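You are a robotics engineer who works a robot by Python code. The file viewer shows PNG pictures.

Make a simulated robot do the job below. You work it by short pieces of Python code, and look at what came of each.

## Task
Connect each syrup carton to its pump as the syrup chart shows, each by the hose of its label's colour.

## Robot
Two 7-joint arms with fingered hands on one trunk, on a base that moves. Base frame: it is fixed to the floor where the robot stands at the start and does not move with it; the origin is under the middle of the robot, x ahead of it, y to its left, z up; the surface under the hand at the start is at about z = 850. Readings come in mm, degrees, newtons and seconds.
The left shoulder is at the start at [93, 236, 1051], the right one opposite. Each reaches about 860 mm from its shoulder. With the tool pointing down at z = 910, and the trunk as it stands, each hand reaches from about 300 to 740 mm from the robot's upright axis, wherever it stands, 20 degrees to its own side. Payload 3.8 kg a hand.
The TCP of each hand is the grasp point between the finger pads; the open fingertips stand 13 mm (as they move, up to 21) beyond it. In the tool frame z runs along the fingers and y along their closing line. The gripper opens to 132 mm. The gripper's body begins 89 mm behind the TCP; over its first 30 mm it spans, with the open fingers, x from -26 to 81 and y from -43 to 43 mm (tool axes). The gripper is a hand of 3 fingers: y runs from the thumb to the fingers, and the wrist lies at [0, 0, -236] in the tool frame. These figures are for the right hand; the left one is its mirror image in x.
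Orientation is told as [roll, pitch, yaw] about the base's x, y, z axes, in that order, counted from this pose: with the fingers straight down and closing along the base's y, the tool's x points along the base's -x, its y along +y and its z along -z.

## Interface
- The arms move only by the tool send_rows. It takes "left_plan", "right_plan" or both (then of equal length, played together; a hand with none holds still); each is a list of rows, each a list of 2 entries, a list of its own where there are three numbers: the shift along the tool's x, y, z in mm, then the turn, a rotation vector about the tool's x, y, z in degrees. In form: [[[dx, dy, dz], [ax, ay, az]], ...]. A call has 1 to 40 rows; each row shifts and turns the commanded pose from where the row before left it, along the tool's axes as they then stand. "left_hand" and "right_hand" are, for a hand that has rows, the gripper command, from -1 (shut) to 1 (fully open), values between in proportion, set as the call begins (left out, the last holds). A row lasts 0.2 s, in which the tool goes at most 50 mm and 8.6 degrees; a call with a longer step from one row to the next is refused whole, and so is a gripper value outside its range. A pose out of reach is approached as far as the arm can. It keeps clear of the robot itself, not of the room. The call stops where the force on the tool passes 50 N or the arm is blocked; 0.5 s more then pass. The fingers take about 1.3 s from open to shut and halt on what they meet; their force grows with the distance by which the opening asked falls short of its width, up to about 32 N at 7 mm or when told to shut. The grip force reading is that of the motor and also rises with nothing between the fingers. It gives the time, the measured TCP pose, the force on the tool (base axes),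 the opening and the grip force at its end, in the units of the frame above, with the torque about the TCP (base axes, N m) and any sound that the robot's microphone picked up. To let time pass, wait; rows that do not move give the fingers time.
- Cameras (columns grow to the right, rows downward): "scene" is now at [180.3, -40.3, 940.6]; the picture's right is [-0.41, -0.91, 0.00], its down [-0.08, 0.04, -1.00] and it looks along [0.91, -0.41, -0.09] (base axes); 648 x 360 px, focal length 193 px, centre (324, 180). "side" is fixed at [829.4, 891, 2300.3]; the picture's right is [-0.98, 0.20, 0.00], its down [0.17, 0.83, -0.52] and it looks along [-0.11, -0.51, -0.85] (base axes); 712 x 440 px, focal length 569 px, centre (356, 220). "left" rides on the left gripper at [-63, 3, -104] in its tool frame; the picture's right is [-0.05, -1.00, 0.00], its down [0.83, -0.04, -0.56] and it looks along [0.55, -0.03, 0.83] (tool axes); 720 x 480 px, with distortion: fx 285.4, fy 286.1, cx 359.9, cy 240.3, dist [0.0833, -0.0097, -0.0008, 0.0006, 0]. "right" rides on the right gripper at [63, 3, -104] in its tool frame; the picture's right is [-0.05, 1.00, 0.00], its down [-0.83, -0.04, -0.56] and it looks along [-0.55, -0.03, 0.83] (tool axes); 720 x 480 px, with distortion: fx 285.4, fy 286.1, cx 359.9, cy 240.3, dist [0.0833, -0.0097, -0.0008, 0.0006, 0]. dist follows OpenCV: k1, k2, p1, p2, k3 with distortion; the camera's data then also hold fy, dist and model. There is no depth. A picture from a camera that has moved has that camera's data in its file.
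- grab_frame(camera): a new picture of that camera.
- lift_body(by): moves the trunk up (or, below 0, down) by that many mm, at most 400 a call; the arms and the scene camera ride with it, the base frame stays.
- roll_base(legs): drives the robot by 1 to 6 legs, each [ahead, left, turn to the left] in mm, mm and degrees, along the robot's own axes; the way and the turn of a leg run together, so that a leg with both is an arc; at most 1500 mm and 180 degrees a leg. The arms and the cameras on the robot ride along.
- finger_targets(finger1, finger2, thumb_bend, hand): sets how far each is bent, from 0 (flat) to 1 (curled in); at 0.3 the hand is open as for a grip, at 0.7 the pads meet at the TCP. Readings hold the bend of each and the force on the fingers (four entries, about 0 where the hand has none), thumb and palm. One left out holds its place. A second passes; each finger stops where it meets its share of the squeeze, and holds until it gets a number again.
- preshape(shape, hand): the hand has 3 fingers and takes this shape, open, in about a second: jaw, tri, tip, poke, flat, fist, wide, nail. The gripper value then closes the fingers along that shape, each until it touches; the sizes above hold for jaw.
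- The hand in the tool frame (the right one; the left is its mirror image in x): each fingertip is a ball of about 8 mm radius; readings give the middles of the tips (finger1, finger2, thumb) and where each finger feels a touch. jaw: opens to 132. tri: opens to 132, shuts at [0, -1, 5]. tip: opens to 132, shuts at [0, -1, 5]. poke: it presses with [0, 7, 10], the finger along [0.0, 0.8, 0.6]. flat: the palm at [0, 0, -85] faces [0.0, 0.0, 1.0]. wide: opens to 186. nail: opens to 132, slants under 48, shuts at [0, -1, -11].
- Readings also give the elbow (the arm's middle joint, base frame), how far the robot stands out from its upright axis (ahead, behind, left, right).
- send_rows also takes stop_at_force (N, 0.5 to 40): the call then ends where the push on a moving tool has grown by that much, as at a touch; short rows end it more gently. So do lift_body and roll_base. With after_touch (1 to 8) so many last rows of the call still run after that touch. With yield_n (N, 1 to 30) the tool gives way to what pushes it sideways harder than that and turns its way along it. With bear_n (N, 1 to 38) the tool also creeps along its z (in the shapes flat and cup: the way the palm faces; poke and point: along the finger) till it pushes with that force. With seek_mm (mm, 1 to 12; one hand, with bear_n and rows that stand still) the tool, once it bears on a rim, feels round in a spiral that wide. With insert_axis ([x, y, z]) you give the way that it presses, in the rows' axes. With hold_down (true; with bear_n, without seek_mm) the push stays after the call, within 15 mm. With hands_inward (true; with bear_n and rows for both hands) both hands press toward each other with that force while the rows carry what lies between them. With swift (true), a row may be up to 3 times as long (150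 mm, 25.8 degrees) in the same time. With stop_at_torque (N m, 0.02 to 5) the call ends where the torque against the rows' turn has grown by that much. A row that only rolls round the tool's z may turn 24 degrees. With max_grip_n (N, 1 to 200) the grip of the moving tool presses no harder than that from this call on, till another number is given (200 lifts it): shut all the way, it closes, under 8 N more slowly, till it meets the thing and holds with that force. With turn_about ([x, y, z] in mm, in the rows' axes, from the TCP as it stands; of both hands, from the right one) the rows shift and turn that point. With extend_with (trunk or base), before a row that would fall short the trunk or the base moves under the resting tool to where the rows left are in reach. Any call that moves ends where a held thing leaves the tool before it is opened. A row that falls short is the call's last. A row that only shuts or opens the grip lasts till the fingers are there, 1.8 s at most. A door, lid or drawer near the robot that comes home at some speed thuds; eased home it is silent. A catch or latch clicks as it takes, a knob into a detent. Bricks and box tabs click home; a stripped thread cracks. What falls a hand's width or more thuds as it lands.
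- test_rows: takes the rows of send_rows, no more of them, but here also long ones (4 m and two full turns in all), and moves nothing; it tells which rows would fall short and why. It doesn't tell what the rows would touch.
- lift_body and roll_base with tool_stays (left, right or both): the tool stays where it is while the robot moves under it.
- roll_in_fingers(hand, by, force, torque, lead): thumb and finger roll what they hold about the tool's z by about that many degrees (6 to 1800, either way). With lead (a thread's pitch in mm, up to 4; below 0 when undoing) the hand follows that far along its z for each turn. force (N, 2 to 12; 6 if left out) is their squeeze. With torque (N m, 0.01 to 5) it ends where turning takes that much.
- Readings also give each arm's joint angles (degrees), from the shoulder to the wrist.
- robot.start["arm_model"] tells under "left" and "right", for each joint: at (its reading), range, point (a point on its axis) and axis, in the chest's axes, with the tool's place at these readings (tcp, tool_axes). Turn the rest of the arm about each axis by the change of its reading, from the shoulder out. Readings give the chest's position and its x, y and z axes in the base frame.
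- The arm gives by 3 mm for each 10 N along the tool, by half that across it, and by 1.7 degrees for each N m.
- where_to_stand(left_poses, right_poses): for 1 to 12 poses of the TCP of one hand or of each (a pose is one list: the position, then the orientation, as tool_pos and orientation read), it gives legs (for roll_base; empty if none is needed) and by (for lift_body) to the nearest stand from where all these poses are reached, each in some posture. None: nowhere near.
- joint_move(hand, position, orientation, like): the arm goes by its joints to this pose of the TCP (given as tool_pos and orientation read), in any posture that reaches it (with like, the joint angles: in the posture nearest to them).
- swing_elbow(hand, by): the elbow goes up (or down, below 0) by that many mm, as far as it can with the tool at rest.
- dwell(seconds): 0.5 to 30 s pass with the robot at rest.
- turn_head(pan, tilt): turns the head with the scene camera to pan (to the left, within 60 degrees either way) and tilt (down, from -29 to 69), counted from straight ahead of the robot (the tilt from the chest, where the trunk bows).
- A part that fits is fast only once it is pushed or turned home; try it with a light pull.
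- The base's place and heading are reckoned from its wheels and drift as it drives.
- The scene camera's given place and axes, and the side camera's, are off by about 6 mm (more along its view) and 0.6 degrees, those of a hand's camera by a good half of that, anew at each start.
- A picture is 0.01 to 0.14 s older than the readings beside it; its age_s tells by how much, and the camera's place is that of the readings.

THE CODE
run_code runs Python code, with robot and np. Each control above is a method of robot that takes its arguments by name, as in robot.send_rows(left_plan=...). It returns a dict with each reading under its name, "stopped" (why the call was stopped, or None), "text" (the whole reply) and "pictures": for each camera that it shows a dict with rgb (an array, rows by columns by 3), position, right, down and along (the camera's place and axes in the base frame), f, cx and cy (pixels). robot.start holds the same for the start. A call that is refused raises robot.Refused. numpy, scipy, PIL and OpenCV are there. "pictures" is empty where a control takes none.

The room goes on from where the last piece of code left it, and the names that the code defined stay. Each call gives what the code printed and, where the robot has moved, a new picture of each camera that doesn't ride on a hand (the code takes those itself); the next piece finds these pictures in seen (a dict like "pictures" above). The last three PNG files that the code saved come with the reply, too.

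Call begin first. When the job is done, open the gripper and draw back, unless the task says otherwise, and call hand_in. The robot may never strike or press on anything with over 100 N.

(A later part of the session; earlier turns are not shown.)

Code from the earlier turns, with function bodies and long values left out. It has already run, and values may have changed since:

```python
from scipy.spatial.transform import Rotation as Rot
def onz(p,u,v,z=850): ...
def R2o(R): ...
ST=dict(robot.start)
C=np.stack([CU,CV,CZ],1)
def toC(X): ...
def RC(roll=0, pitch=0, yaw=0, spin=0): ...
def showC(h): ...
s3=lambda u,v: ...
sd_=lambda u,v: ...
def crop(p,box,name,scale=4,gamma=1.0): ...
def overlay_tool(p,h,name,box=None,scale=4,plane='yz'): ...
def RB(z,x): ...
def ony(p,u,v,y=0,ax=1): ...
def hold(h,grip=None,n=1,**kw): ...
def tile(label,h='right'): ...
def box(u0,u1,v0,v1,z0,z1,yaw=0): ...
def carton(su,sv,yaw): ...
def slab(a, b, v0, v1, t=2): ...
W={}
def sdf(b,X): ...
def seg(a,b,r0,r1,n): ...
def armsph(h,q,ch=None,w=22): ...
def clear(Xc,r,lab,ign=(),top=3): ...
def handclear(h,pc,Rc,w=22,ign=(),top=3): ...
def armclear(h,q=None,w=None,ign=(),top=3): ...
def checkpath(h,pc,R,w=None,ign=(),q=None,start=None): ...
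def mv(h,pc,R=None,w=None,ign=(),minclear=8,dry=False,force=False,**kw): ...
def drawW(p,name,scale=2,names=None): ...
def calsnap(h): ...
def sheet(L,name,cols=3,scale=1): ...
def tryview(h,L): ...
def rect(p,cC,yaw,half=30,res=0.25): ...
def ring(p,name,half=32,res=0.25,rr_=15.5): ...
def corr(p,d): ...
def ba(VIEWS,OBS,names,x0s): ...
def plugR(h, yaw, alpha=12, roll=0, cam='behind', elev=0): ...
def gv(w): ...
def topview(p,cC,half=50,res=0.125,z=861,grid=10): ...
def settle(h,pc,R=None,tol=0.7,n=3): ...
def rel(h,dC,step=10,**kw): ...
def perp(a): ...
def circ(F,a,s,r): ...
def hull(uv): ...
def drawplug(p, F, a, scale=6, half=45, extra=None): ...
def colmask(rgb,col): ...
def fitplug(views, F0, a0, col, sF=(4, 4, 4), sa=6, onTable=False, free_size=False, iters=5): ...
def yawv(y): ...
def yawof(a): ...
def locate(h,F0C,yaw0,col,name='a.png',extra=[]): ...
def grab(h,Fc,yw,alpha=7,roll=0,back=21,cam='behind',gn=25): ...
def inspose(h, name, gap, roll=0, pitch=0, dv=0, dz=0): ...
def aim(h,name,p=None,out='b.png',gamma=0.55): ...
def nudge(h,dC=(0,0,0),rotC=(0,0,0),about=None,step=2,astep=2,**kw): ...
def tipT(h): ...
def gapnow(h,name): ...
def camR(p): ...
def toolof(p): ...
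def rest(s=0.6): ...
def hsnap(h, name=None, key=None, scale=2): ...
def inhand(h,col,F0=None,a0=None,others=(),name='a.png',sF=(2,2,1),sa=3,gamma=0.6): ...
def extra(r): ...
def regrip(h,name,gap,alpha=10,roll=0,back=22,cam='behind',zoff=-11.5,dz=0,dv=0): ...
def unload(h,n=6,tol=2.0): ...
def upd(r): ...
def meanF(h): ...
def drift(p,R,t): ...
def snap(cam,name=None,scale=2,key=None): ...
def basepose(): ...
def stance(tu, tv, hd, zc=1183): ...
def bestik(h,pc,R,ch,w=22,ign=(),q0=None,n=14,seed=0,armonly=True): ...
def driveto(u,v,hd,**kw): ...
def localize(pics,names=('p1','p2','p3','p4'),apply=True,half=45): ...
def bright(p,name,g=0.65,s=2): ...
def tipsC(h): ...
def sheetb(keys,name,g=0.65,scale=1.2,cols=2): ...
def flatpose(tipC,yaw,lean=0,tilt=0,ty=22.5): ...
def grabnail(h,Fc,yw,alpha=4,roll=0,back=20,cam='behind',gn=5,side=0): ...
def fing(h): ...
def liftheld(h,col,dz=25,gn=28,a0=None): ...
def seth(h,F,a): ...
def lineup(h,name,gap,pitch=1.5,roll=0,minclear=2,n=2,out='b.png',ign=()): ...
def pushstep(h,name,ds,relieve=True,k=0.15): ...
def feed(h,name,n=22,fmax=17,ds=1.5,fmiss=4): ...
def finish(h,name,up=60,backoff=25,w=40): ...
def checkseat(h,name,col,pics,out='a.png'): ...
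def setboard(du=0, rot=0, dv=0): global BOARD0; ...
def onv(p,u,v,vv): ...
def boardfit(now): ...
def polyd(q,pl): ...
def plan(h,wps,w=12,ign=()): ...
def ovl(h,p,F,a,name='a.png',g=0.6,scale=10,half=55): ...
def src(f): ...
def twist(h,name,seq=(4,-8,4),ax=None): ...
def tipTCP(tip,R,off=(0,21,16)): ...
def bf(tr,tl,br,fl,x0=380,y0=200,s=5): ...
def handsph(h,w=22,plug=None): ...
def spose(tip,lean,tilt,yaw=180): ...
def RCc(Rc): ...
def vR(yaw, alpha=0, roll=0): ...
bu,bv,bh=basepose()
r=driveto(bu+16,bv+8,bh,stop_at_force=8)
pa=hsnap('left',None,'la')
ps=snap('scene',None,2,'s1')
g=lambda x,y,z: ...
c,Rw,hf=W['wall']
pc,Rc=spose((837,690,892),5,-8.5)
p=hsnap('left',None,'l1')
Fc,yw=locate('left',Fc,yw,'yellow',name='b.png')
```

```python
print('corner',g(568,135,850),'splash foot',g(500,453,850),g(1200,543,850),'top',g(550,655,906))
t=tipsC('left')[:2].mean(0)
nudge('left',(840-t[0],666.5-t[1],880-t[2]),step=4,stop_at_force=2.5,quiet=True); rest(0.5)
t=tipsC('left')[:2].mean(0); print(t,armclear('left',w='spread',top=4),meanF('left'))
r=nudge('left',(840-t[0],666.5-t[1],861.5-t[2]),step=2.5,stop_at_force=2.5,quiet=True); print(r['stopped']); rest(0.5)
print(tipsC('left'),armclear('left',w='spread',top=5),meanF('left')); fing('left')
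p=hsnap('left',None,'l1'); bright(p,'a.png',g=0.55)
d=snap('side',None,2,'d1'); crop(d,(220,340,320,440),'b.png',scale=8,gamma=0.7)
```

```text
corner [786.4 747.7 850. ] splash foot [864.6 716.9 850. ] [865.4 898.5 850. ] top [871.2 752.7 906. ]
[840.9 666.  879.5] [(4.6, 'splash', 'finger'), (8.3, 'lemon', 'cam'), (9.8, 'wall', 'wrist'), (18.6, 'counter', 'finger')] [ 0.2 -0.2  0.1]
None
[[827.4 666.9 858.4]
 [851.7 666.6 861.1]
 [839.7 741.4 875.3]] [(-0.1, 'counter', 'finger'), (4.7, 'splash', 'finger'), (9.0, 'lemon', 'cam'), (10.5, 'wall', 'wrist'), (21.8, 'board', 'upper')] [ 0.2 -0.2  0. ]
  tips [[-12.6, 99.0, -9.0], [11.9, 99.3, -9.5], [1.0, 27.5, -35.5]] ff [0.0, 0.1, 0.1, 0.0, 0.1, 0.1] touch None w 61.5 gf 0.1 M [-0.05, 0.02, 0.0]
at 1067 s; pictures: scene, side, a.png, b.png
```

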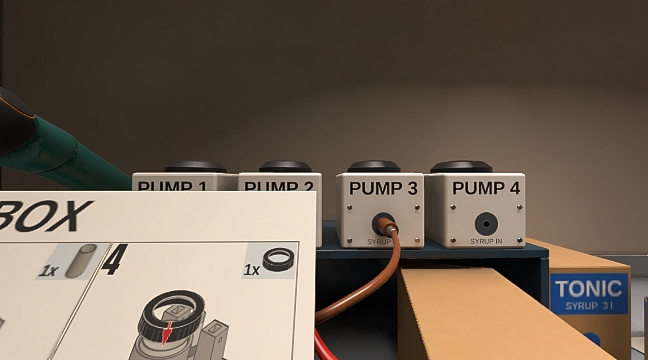

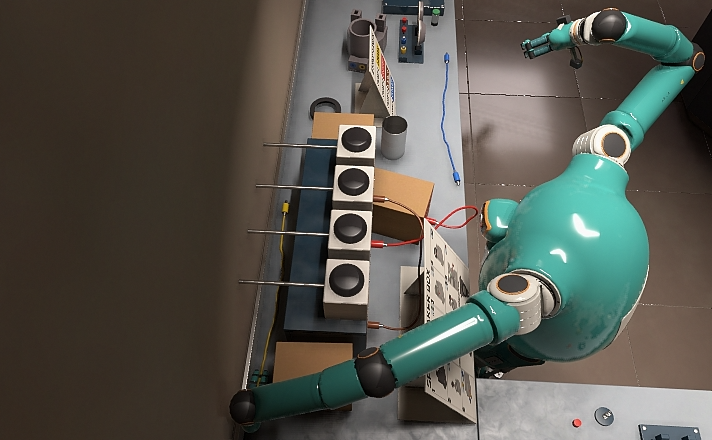

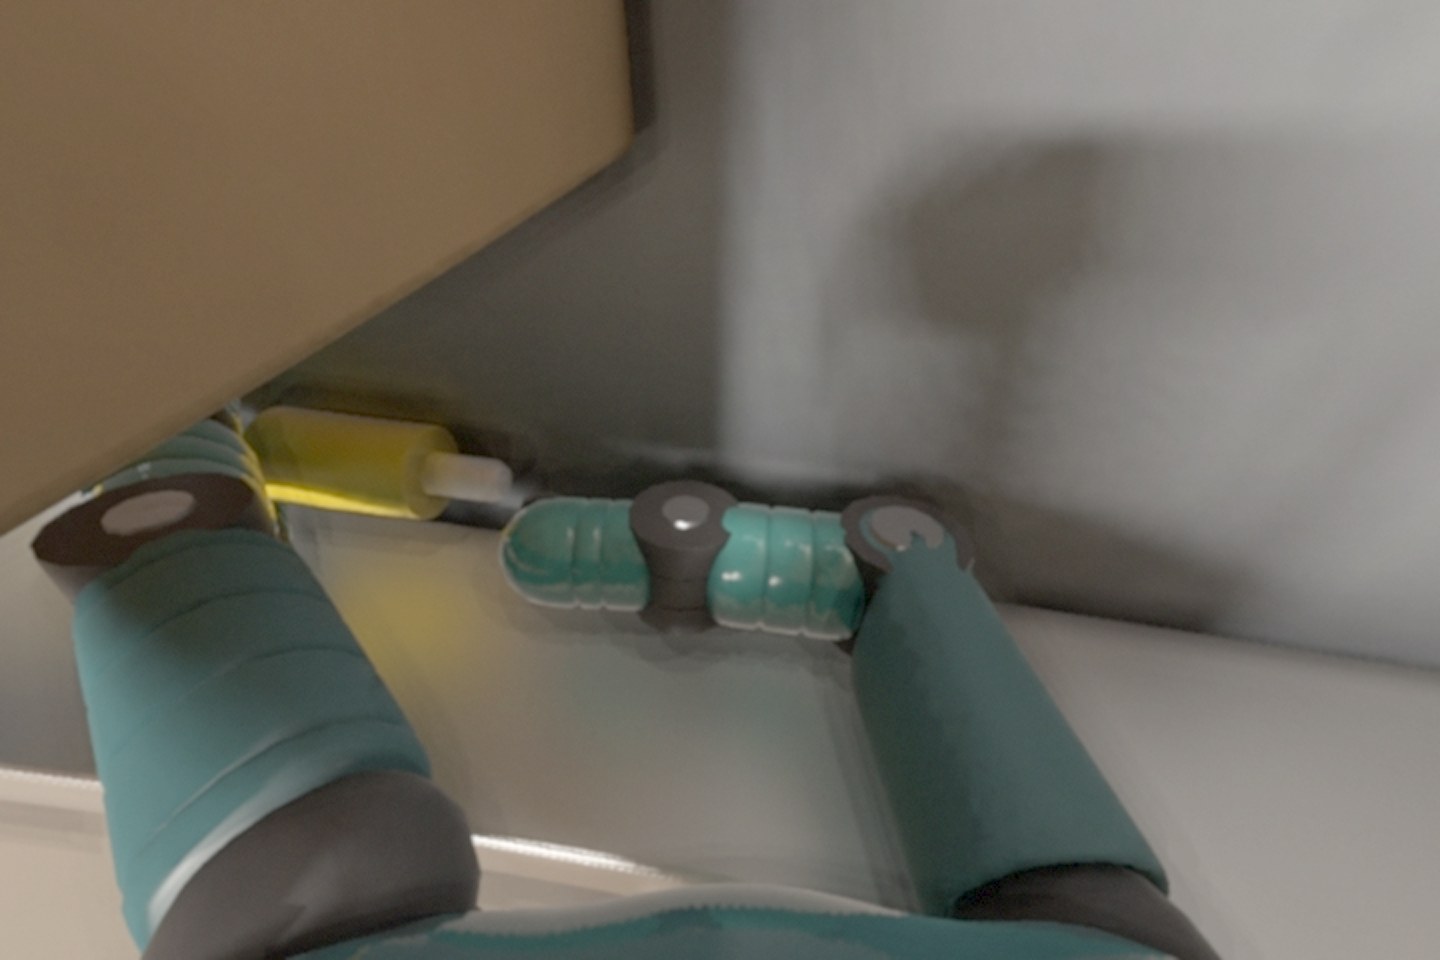

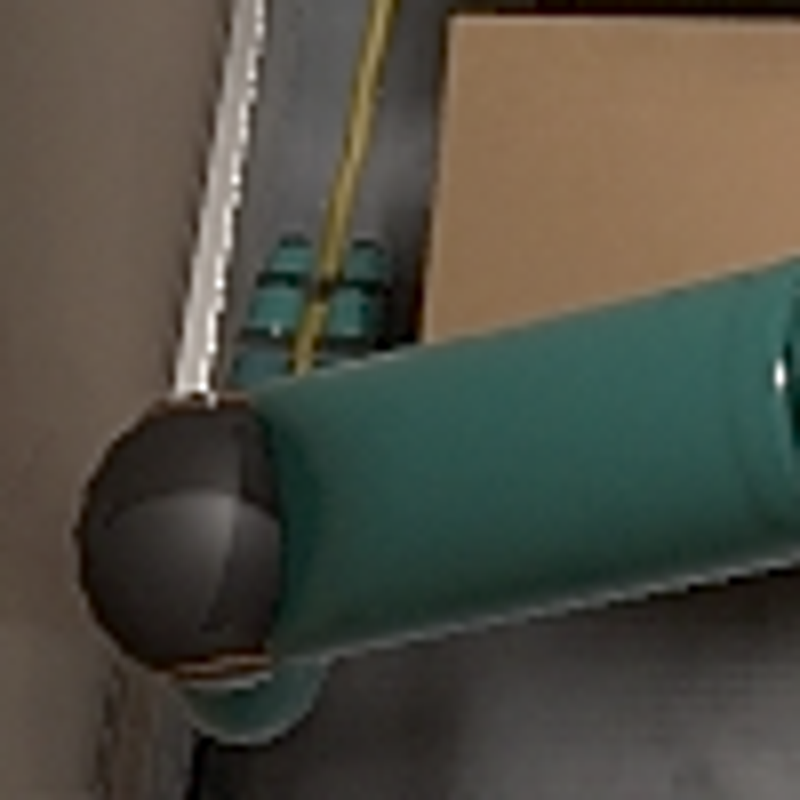

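```python
def drag(tip,lean,tilt,yaw=180,step=4):
    pc,Rc=spose((tip[0],tip[1],858.8+12.3*np.sin(np.radians(lean))),lean,tilt,yaw)
    r=mv('left',pc,C@Rc,w='spread',step=step,astep=2,stop_at_force=4,minclear=3,ign=('counter',),quiet=True)
    print(r['stopped'],tipsC('left')[:2].tolist(),armclear('left',w='spread',ign=('counter',)))
drag((837,700),5,-5)
p=hsnap('left',None,'l1'); bright(p,'b.png',g=0.55)
drag((830,745),5,3)
rest(0.5);p=hsnap('left',None,'l1'); bright(p,'a.png',g=0.55)
```

```text
None [[825.0074088226851, 698.915245423864, 860.9864184297952], [848.7392448601491, 698.9316117400502, 861.6861972767296]] [(7.9, 'splash', 'finger'), (14.2, 'wall', 'wrist'), (21.7, 'board', 'upper')]
STOPPED: stopped in row 5 (left hand): the held thing left the tool; the commanded pose is now the measured one
stopped in row 5 (left hand): the held thing left the tool; the commanded pose is now the measured one [[824.1959035484887, 713.2306925941675, 861.3414265798584], [847.8899083753458, 713.2806339530124, 861.3819373875976]] [(8.1, 'splash', 'finger'), (16.3, 'wall', 'wrist'), (24.2, 'lemon', 'finger')]
at 1071 s; pictures: scene, side, b.png, a.png
```

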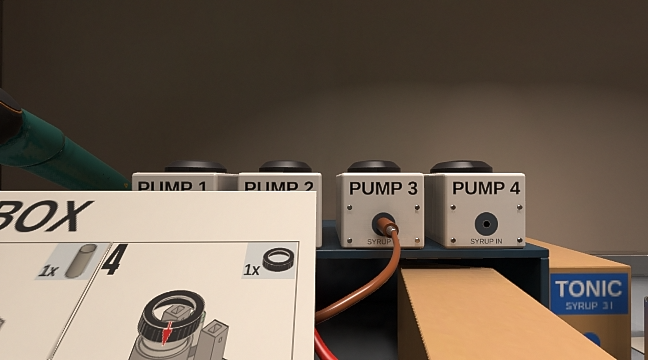

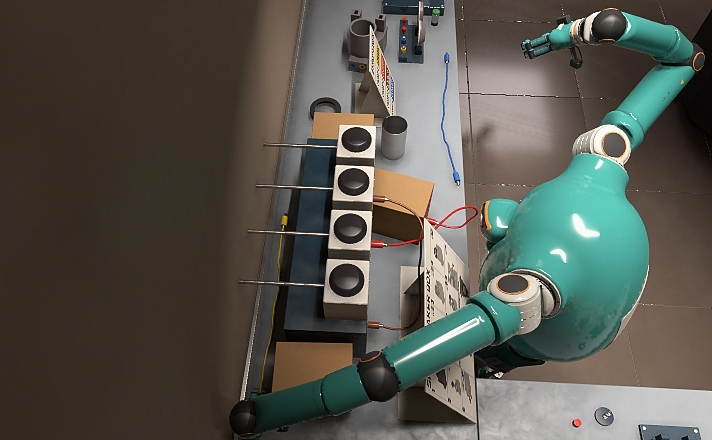

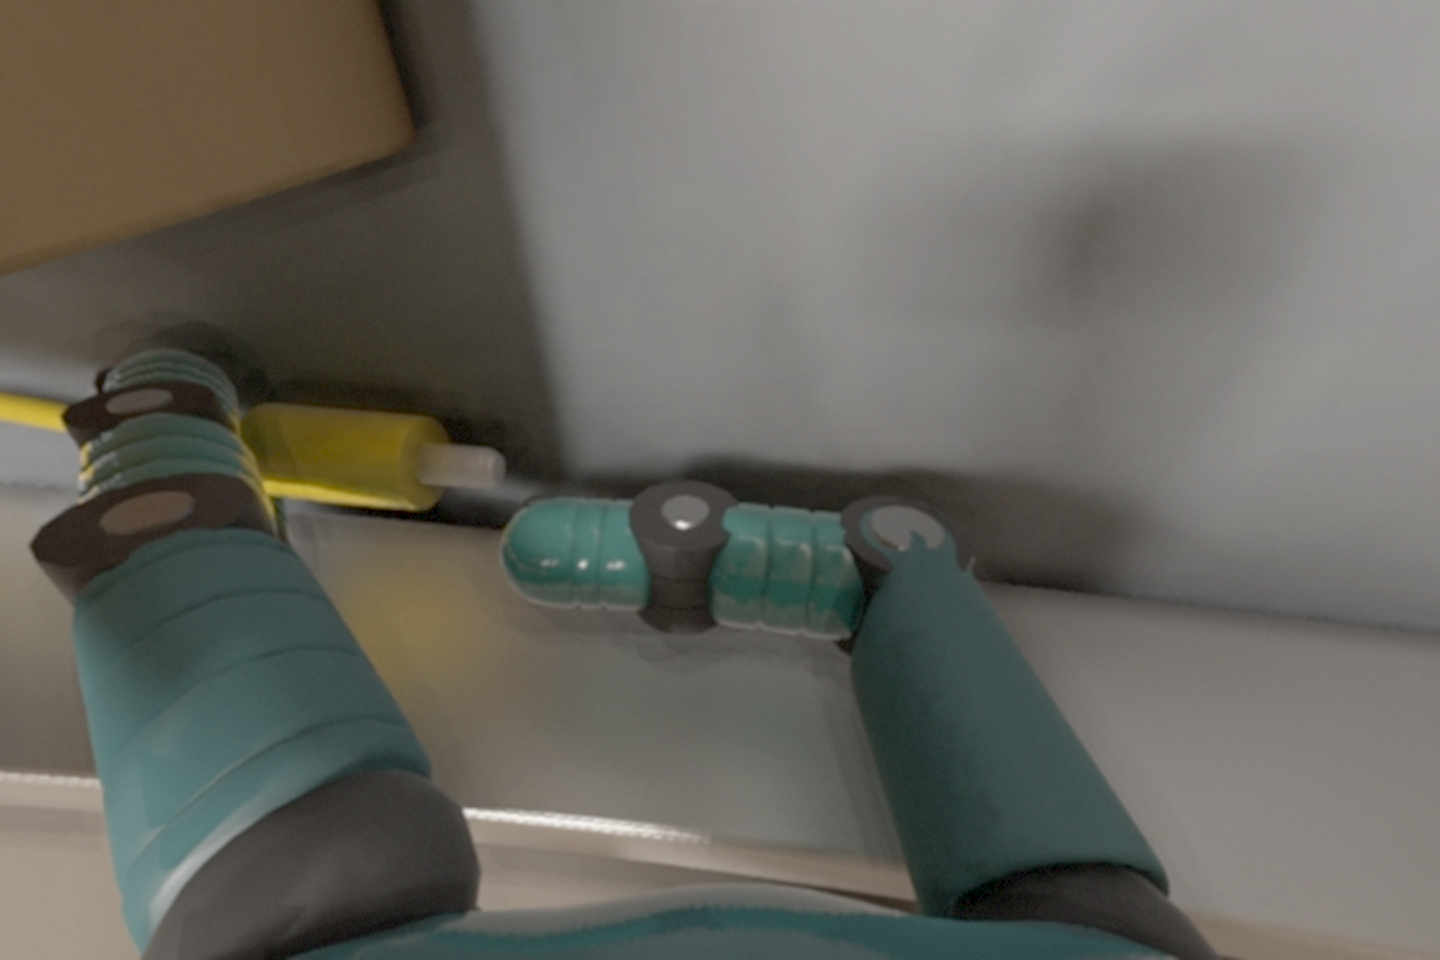

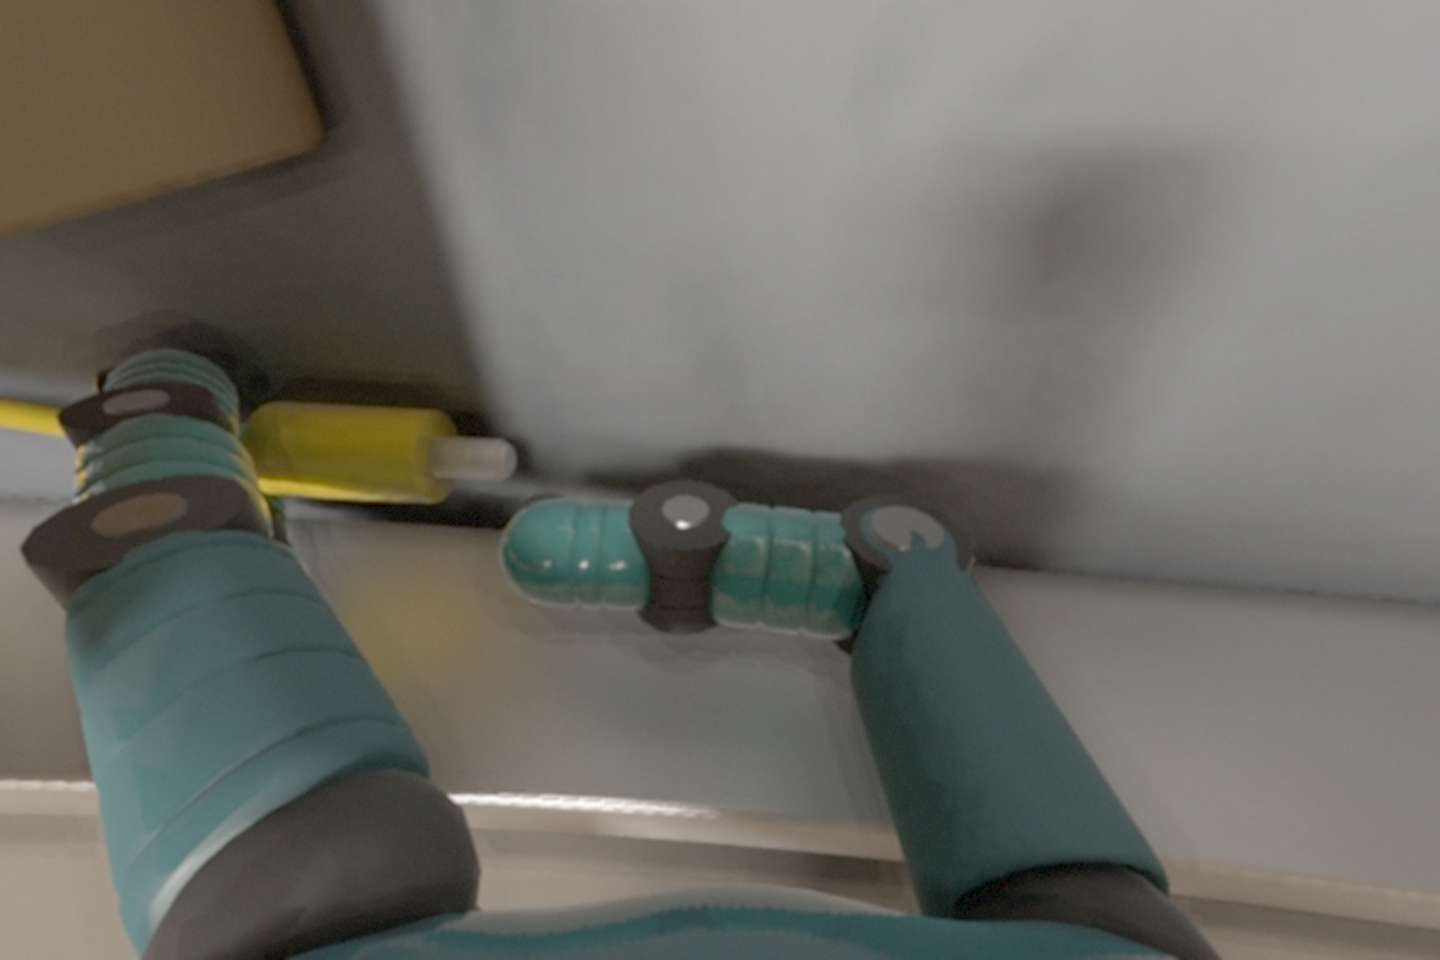

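```python
def drag(tip,lean,tilt,yaw=180,step=4):
    pc,Rc=spose((tip[0],tip[1],858.6+12.3*np.sin(np.radians(lean))),lean,tilt,180)
    Rz=Rot.from_euler('z',yaw-180,degrees=True).as_matrix(); t3=np.array([tip[0],tip[1],0.])
    pc=t3+Rz@(pc-t3); Rc=Rz@Rc
    for i in range(6):
        r=mv('left',pc,C@Rc,w='spread',step=step,astep=2,stop_at_force=4,minclear=3,ign=('counter',),quiet=True)
        if not (r['stopped'] and 'held thing' in r['stopped']): break
    print(r['stopped'],np.round(tipsC('left')[:2],1).tolist(),armclear('left',w='spread',ign=('counter',)))
drag((829,750),5,3,185)
p=hsnap('left',None,'l1'); bright(p,'b.png',g=0.6)
drag((812,795),4,10,200)
rest(0.5);p=hsnap('left',None,'l1'); bright(p,'a.png',g=0.6)
```

```text
None [[818.5, 746.1, 864.5], [842.5, 747.3, 867.2]] [(14.6, 'splash', 'finger'), (22.3, 'lemon', 'finger'), (23.6, 'wall', 'finger')]
None [[800.6, 790.2, 861.5], [824.7, 794.1, 865.6]] [(31.5, 'splash', 'finger'), (34.0, 'lemon', 'finger'), (40.5, 'wall', 'finger')]
at 1079 s; pictures: scene, side, b.png, a.png
```

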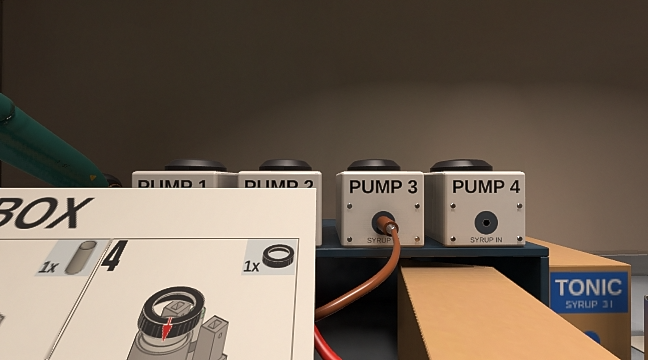

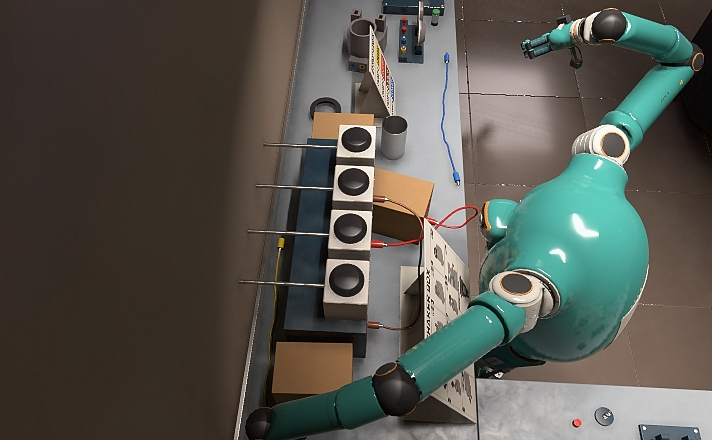

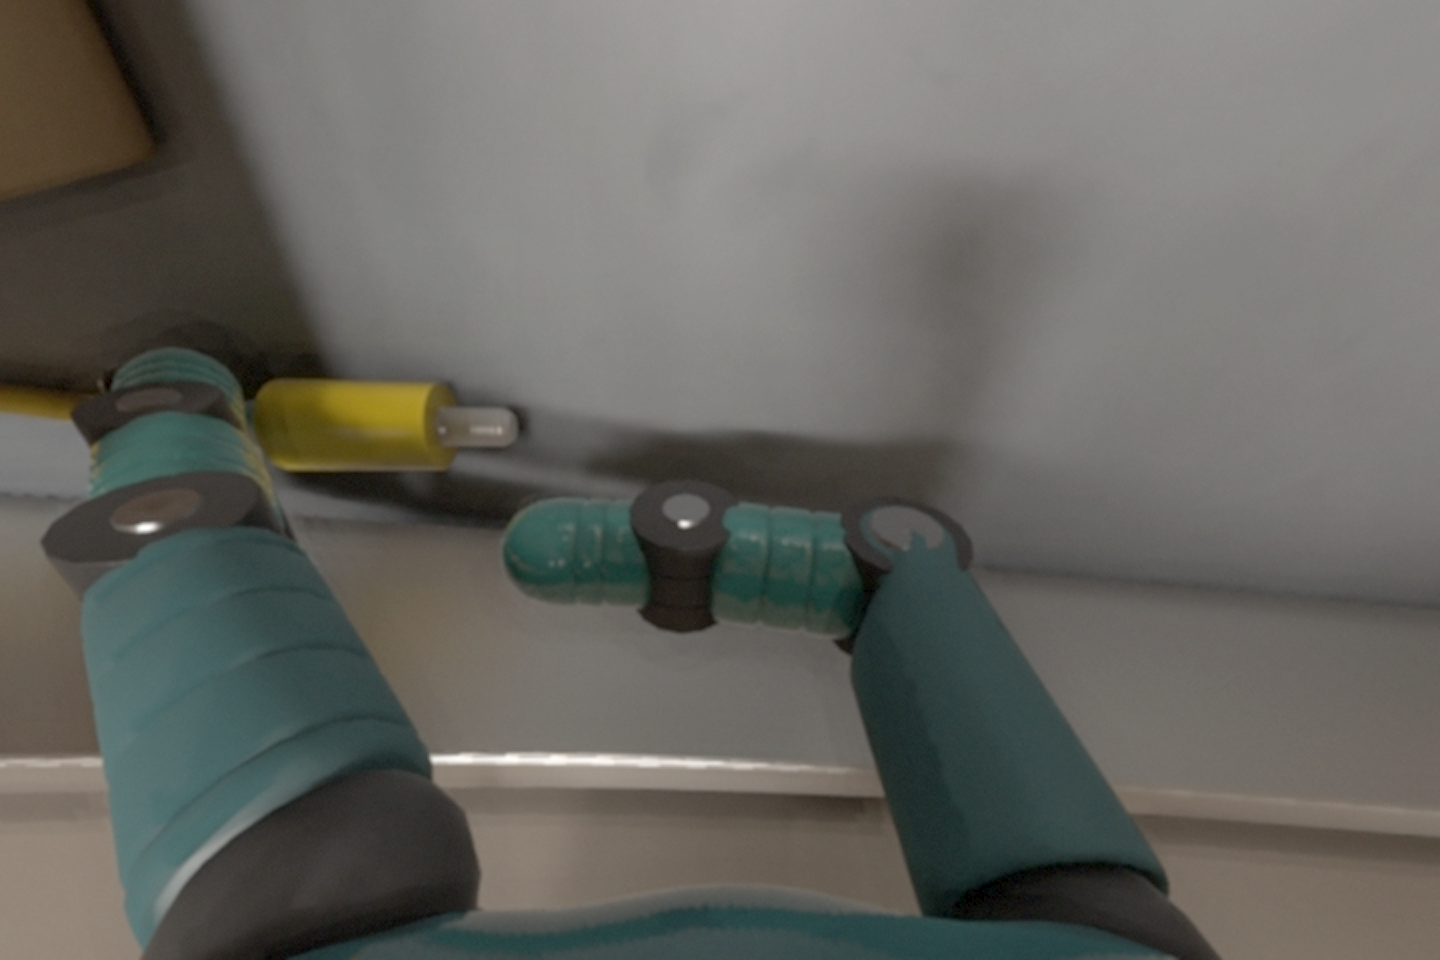

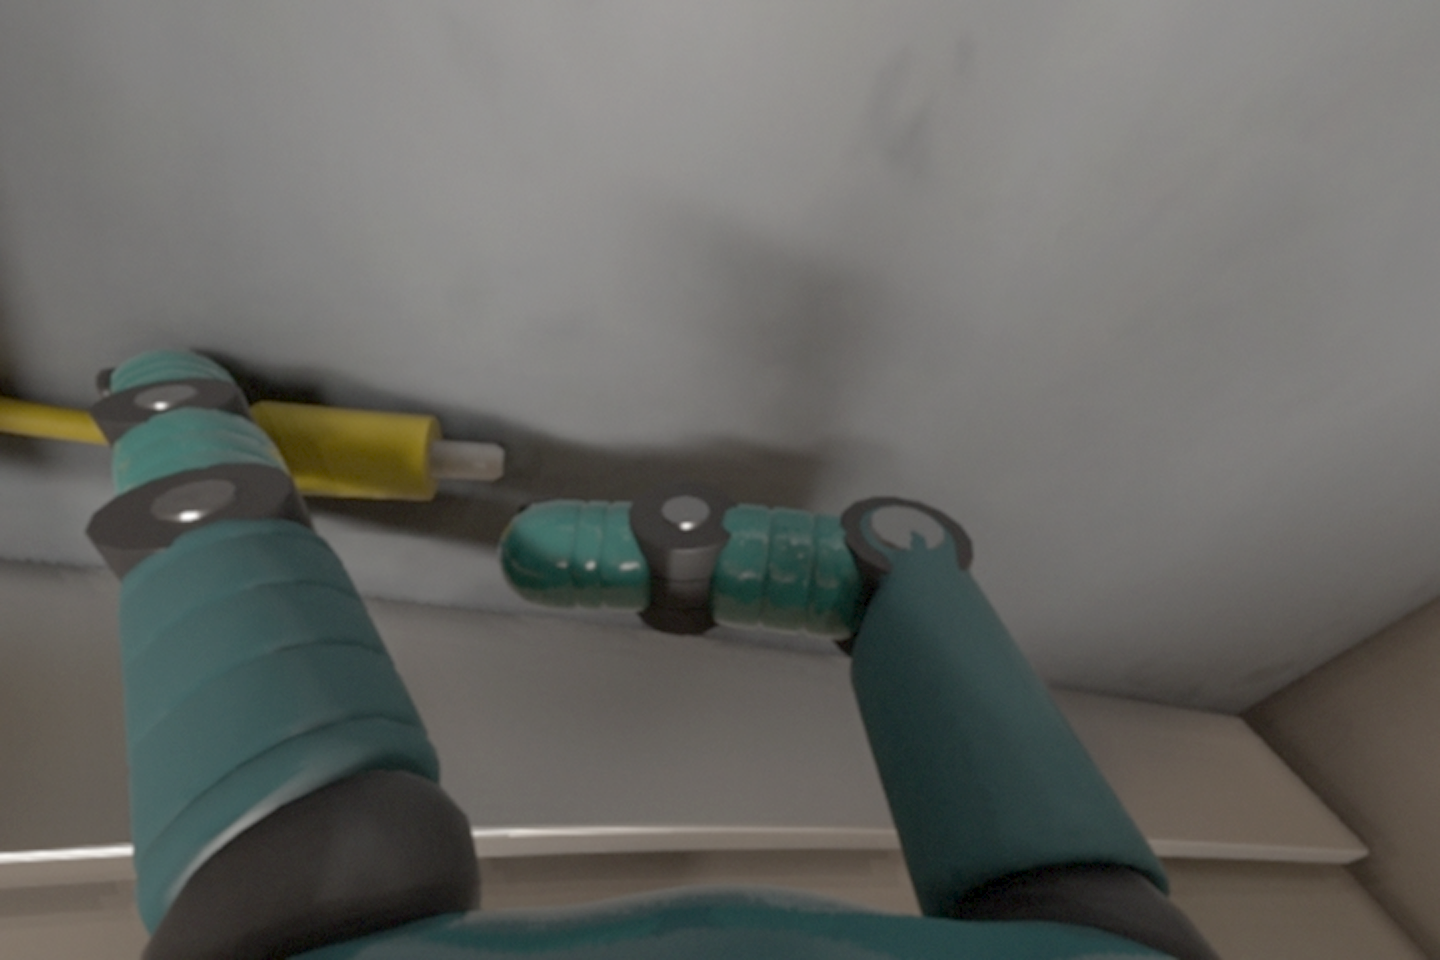

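```python
print(ST['left_fingertips'])
drag((785,840),2,13,210)
drag((755,888),0,15,212)
rest(0.5);p=hsnap('left',None,'l1'); bright(p,'a.png',g=0.6)
nudge('left',(3,-4,0),step=2,quiet=True)
nudge('left',(0,0,70),step=8,quiet=True,stop_at_force=4); rest(1.0)
p=hsnap('left',None,'l1'); bright(p,'b.png',g=0.6)
```

```text
[[-12.3, 98.8, -9.0], [12.3, 100.5, -11.1], [0.1, 28.4, -36.2]]
None [[775.0, 834.4, 859.1], [796.9, 845.5, 860.1]] [(59.3, 'board', 'upper'), (61.3, 'splash', 'finger'), (70.3, 'wall', 'finger')]
None [[744.9, 882.2, 860.4], [766.0, 893.2, 862.5]] [(63.4, 'board', 'upper'), (92.0, 'splash', 'finger'), (97.1, 'wall', 'wrist')]
at 1092 s; pictures: scene, side, a.png, b.png
```

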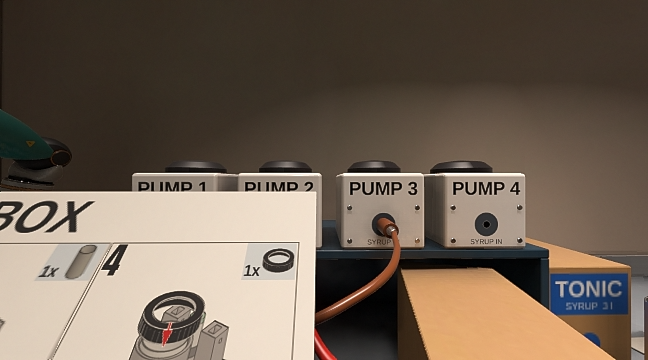

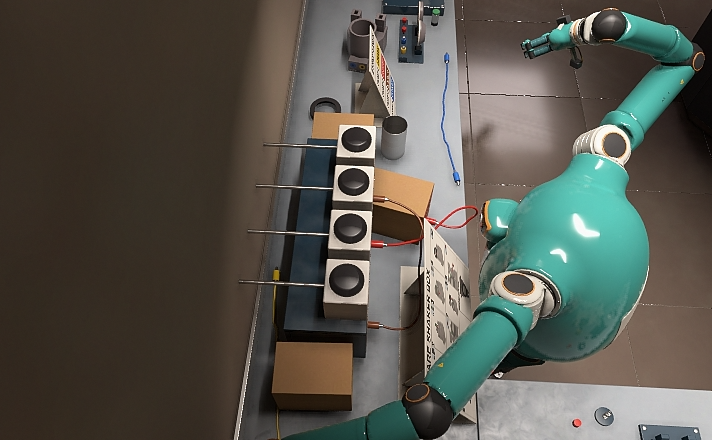

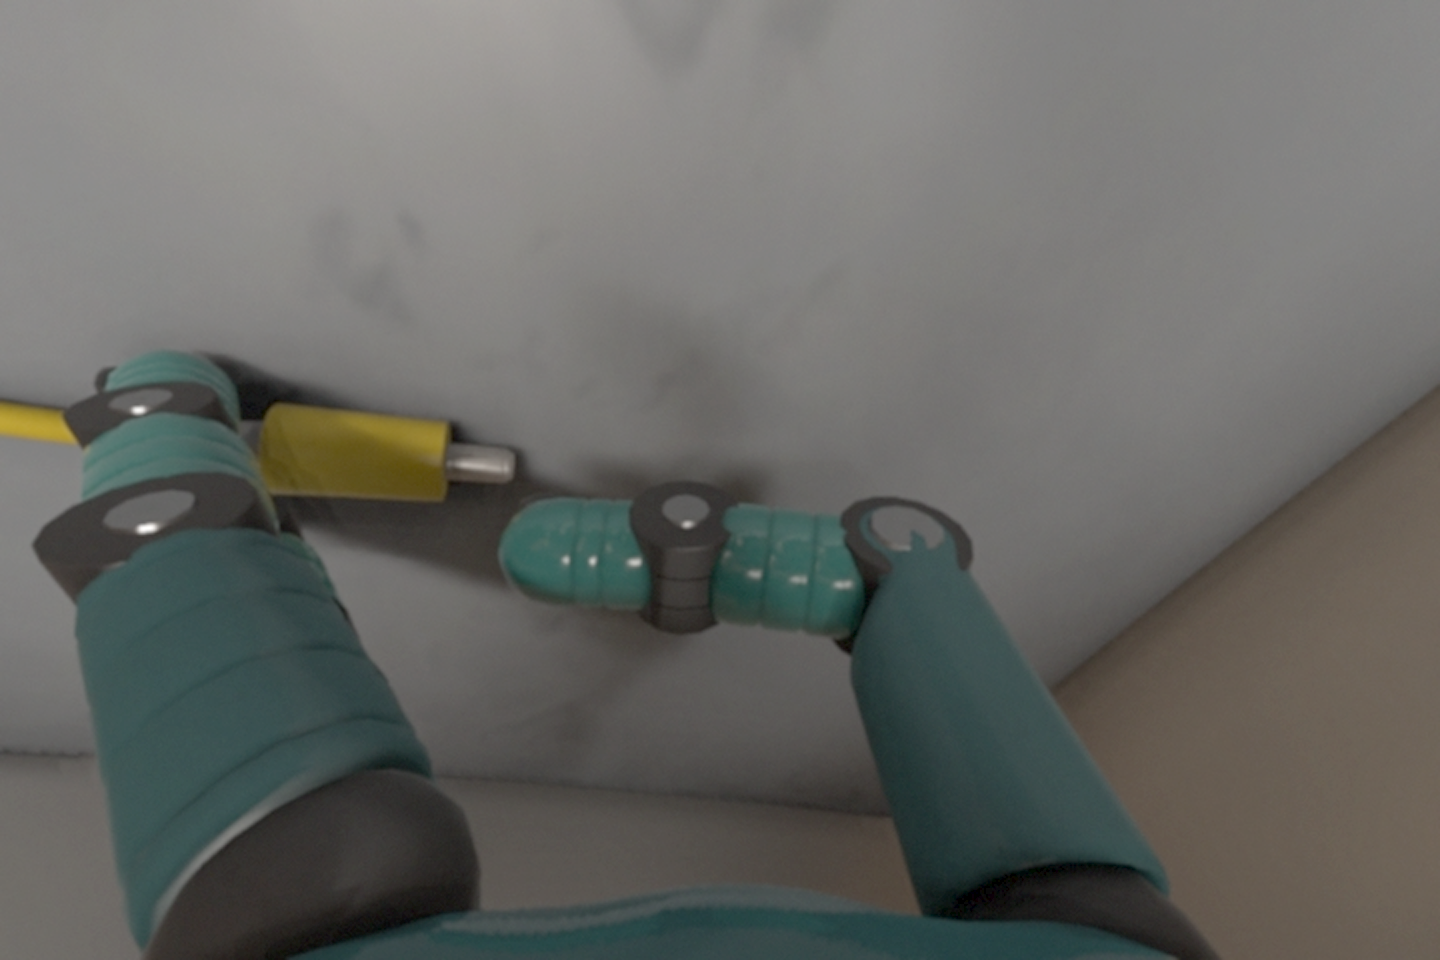

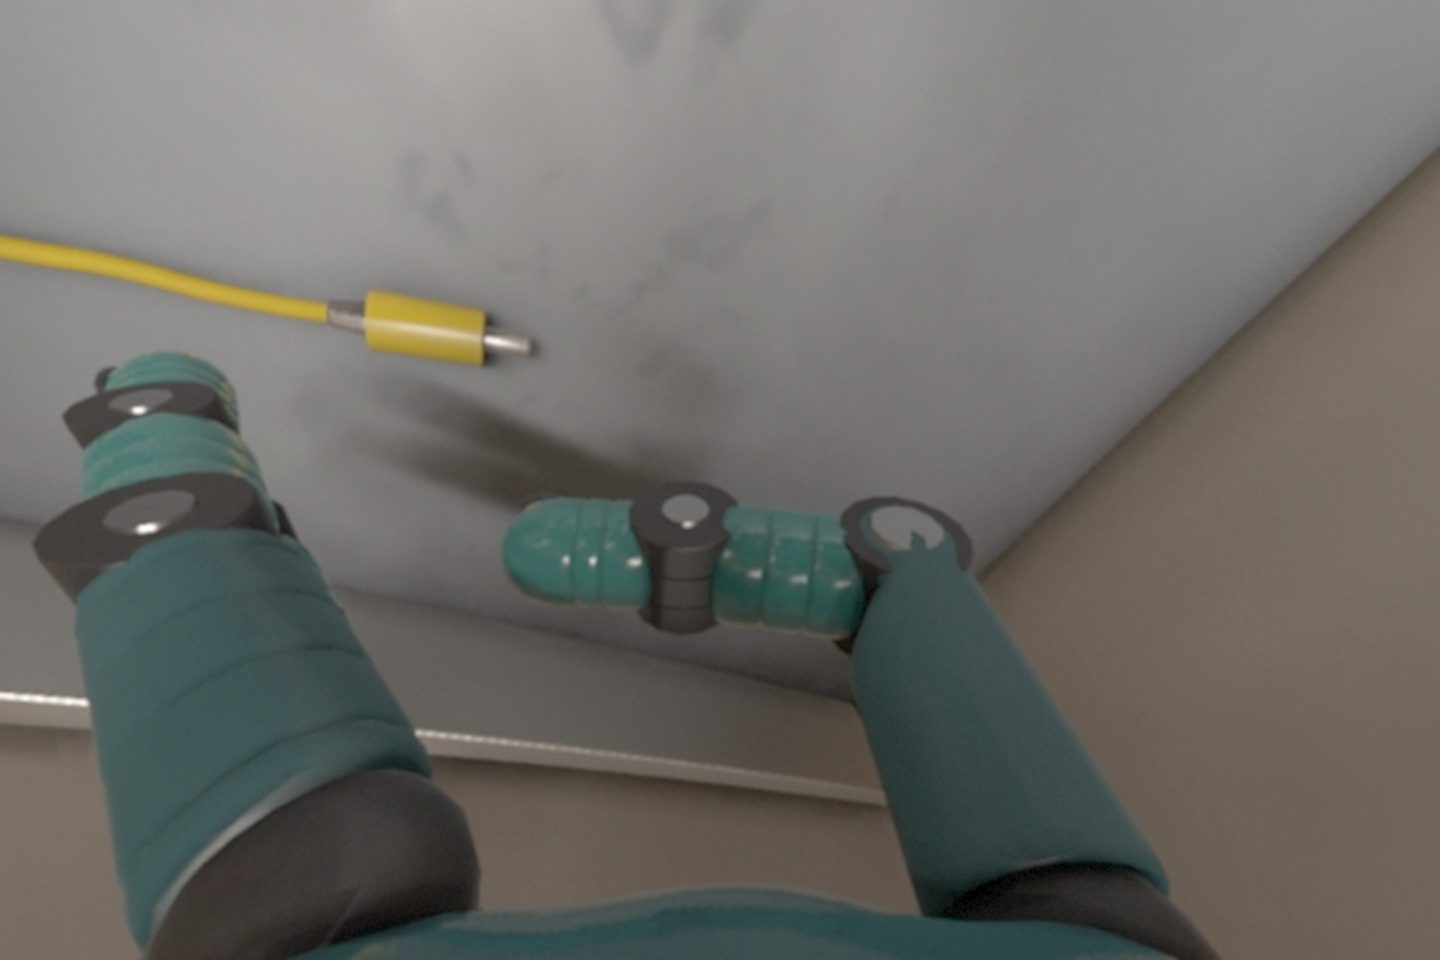

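```python
A=g(366,320,858.5); B=g(484,337,858.5); yw=np.degrees(np.arctan2(B[1]-A[1],B[0]-A[0])); print(A,B,yw)
Fc,yw=locate('left',B,yw,'yellow',name='b.png')
mv('left',[690,930,1080],RC(0,0,200),w='spread',step=30)
upd(robot.preshape(shape='nail',hand='left')); hold('left',gv(28),5)
Rg=plugR('left',yw,4); print(R2o(C.T@Rg))
c=Fc-yawv(yw)*25
wps=[([690,920,1080],RC(0,0,110)),([700,910,1060],RC(0,0,20)),([c[0],c[1],1000],Rg),([c[0],c[1],893],Rg)]
plan('left',wps+[([c[0],c[1],848],Rg)],w=28,ign=('counter',))
```

```text
[753.8 895.2 858.5] [742.6 924.6 858.5] 110.85445803957826
fit n [54] rms 0.53 sd [0.2 0.1 0.1 0.5 0.2] L,r 30.0 8.41
plug front [741.9 923.9 858.7] yaw 110.0
  check [(89.2, 'board', 'upper', np.float64(0.11)), (90.5, 'counter', 'finger', np.float64(0.11)), (93.4, 'lemon', 'finger', np.float64(0.67))] 0.0 
left C [ 692.   929.6 1077. ] ori [   0.     0.  -159.7] F [ 0.2 -0.3  0.7] w 61.8 gf 0.0 q [ 98.3 121.3 -99.5  66.1 -73.7  93.2 104.8] elbC [ 399.3  873.1 1288.8]
[  0.   4. -70.]
[ 690  920 1080] ([(112.9, 'board', 'upper', np.float64(0.05)), (113.5, 'wall', 'thumb', np.float64(1.0)), (141.3, 'ribL', 'upper', np.float64(0.05))], np.float64(0.2), array([ 101.7,  122.4, -100.6,   68.9,  -75.3,   94.1,   16.9]))
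[ 700  910 1060] ([(93.5, 'wall', 'cam', np.float64(1.0)), (110.2, 'board', 'upper', np.float64(1.0)), (125.0, 'lemon', 'thumb', np.float64(1.0))], np.float64(0.2), array([ 104.1,  120.9, -105.9,   69.7,  -74.4,   90.7,  -71.6]))
[ 751.  900. 1000.] ([(51.2, 'wall', 'finger', np.float64(1.0)), (91.2, 'board', 'upper', np.float64(1.0)), (107.7, 'lemon', 'thumb', np.float64(0.59))], np.float64(0.3), array([  98.4,  107.6, -117.5,   59.5,  -65.6,   78.9, -163.8]))
[751. 900. 893.] ([(51.2, 'wall', 'finger', np.float64(0.14)), (54.6, 'splash', 'finger', np.float64(1.0)), (60.3, 'lemon', 'cam', np.float64(1.0))], np.float64(0.1), array([  83.4,   99.6, -124.9,   58.7,  -49.7,   60.7, -167.9]))
[751. 900. 848.] ([(42.2, 'splash', 'finger', np.float64(1.0)), (51.1, 'board', 'upper', np.float64(1.0)), (51.2, 'wall', 'finger', np.float64(0.33))], np.float64(0.1), array([  75.4,   94.6, -125.3,   55.7,  -42. ,   55. , -171.2]))
at 1099 s; pictures: scene, side, b.png
```

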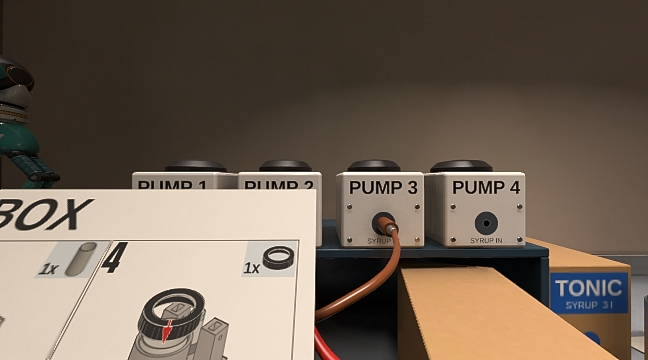

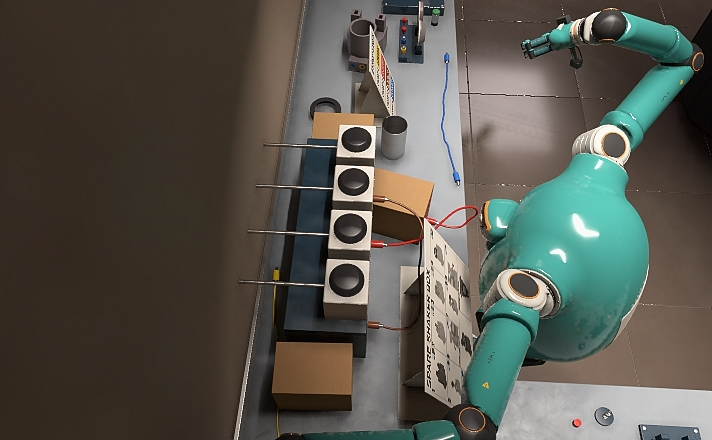

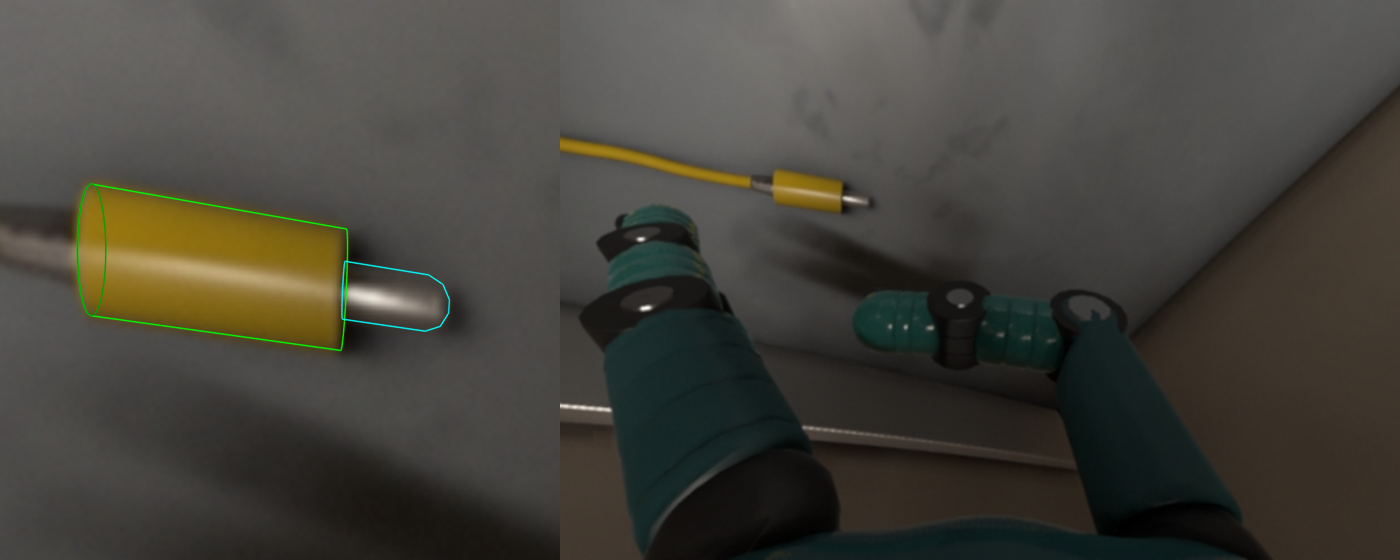

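```python
Rg=plugR('left',yw+12,4)
for pc,R in wps[:2]: mv('left',pc,R,w=28,step=30,astep=8,quiet=True)
mv('left',[c[0],c[1],1000],Rg,w=28,step=30,astep=8)
mv('left',[c[0],c[1],893],Rg,w=28,step=20,stop_at_force=4)
rest(0.8)
Fc,yw=locate('left',Fc,yw,'yellow',name='b.png'); print(armclear('left'))
```

```text
check [(53.6, 'wall', 'finger', np.float64(1.0)), (91.0, 'board', 'upper', np.float64(1.0)), (104.4, 'lemon', 'thumb', np.float64(0.68))] 0.3 
left C [749.2 898.7 998. ] ori [ -0.2   3.9 -58.1] F [-0.4 -0.6 -0.4] w 29.5 gf 0.0 q [  93.3  106.9 -112.7   58.7  -64.8   80.1 -152.3] elbC [ 466.5  836.5 1283.1]
  check [(45.1, 'counter', 'finger', np.float64(1.0)), (53.6, 'wall', 'finger', np.float64(1.0)), (56.4, 'splash', 'finger', np.float64(1.0))] 0.1 
left C [747.5 901.2 894. ] ori [ -0.2   3.9 -58. ] F [-0.8 -0.2 -0.3] w 29.5 gf 0.1 q [  77.    99.6 -116.9   57.5  -50.9   63.2 -156.1] elbC [ 493.8  820.  1252.2]
fit n [36] rms 0.69 sd [0.2 0.2 0.2 0.6 0.2] L,r 29.99 8.39
plug front [741.2 926.4 858.7] yaw 110.5
[(46.5, 'counter', 'finger'), (55.5, 'wall', 'finger'), (58.6, 'splash', 'finger')]
at 1113 s; pictures: scene, side, b.png
```

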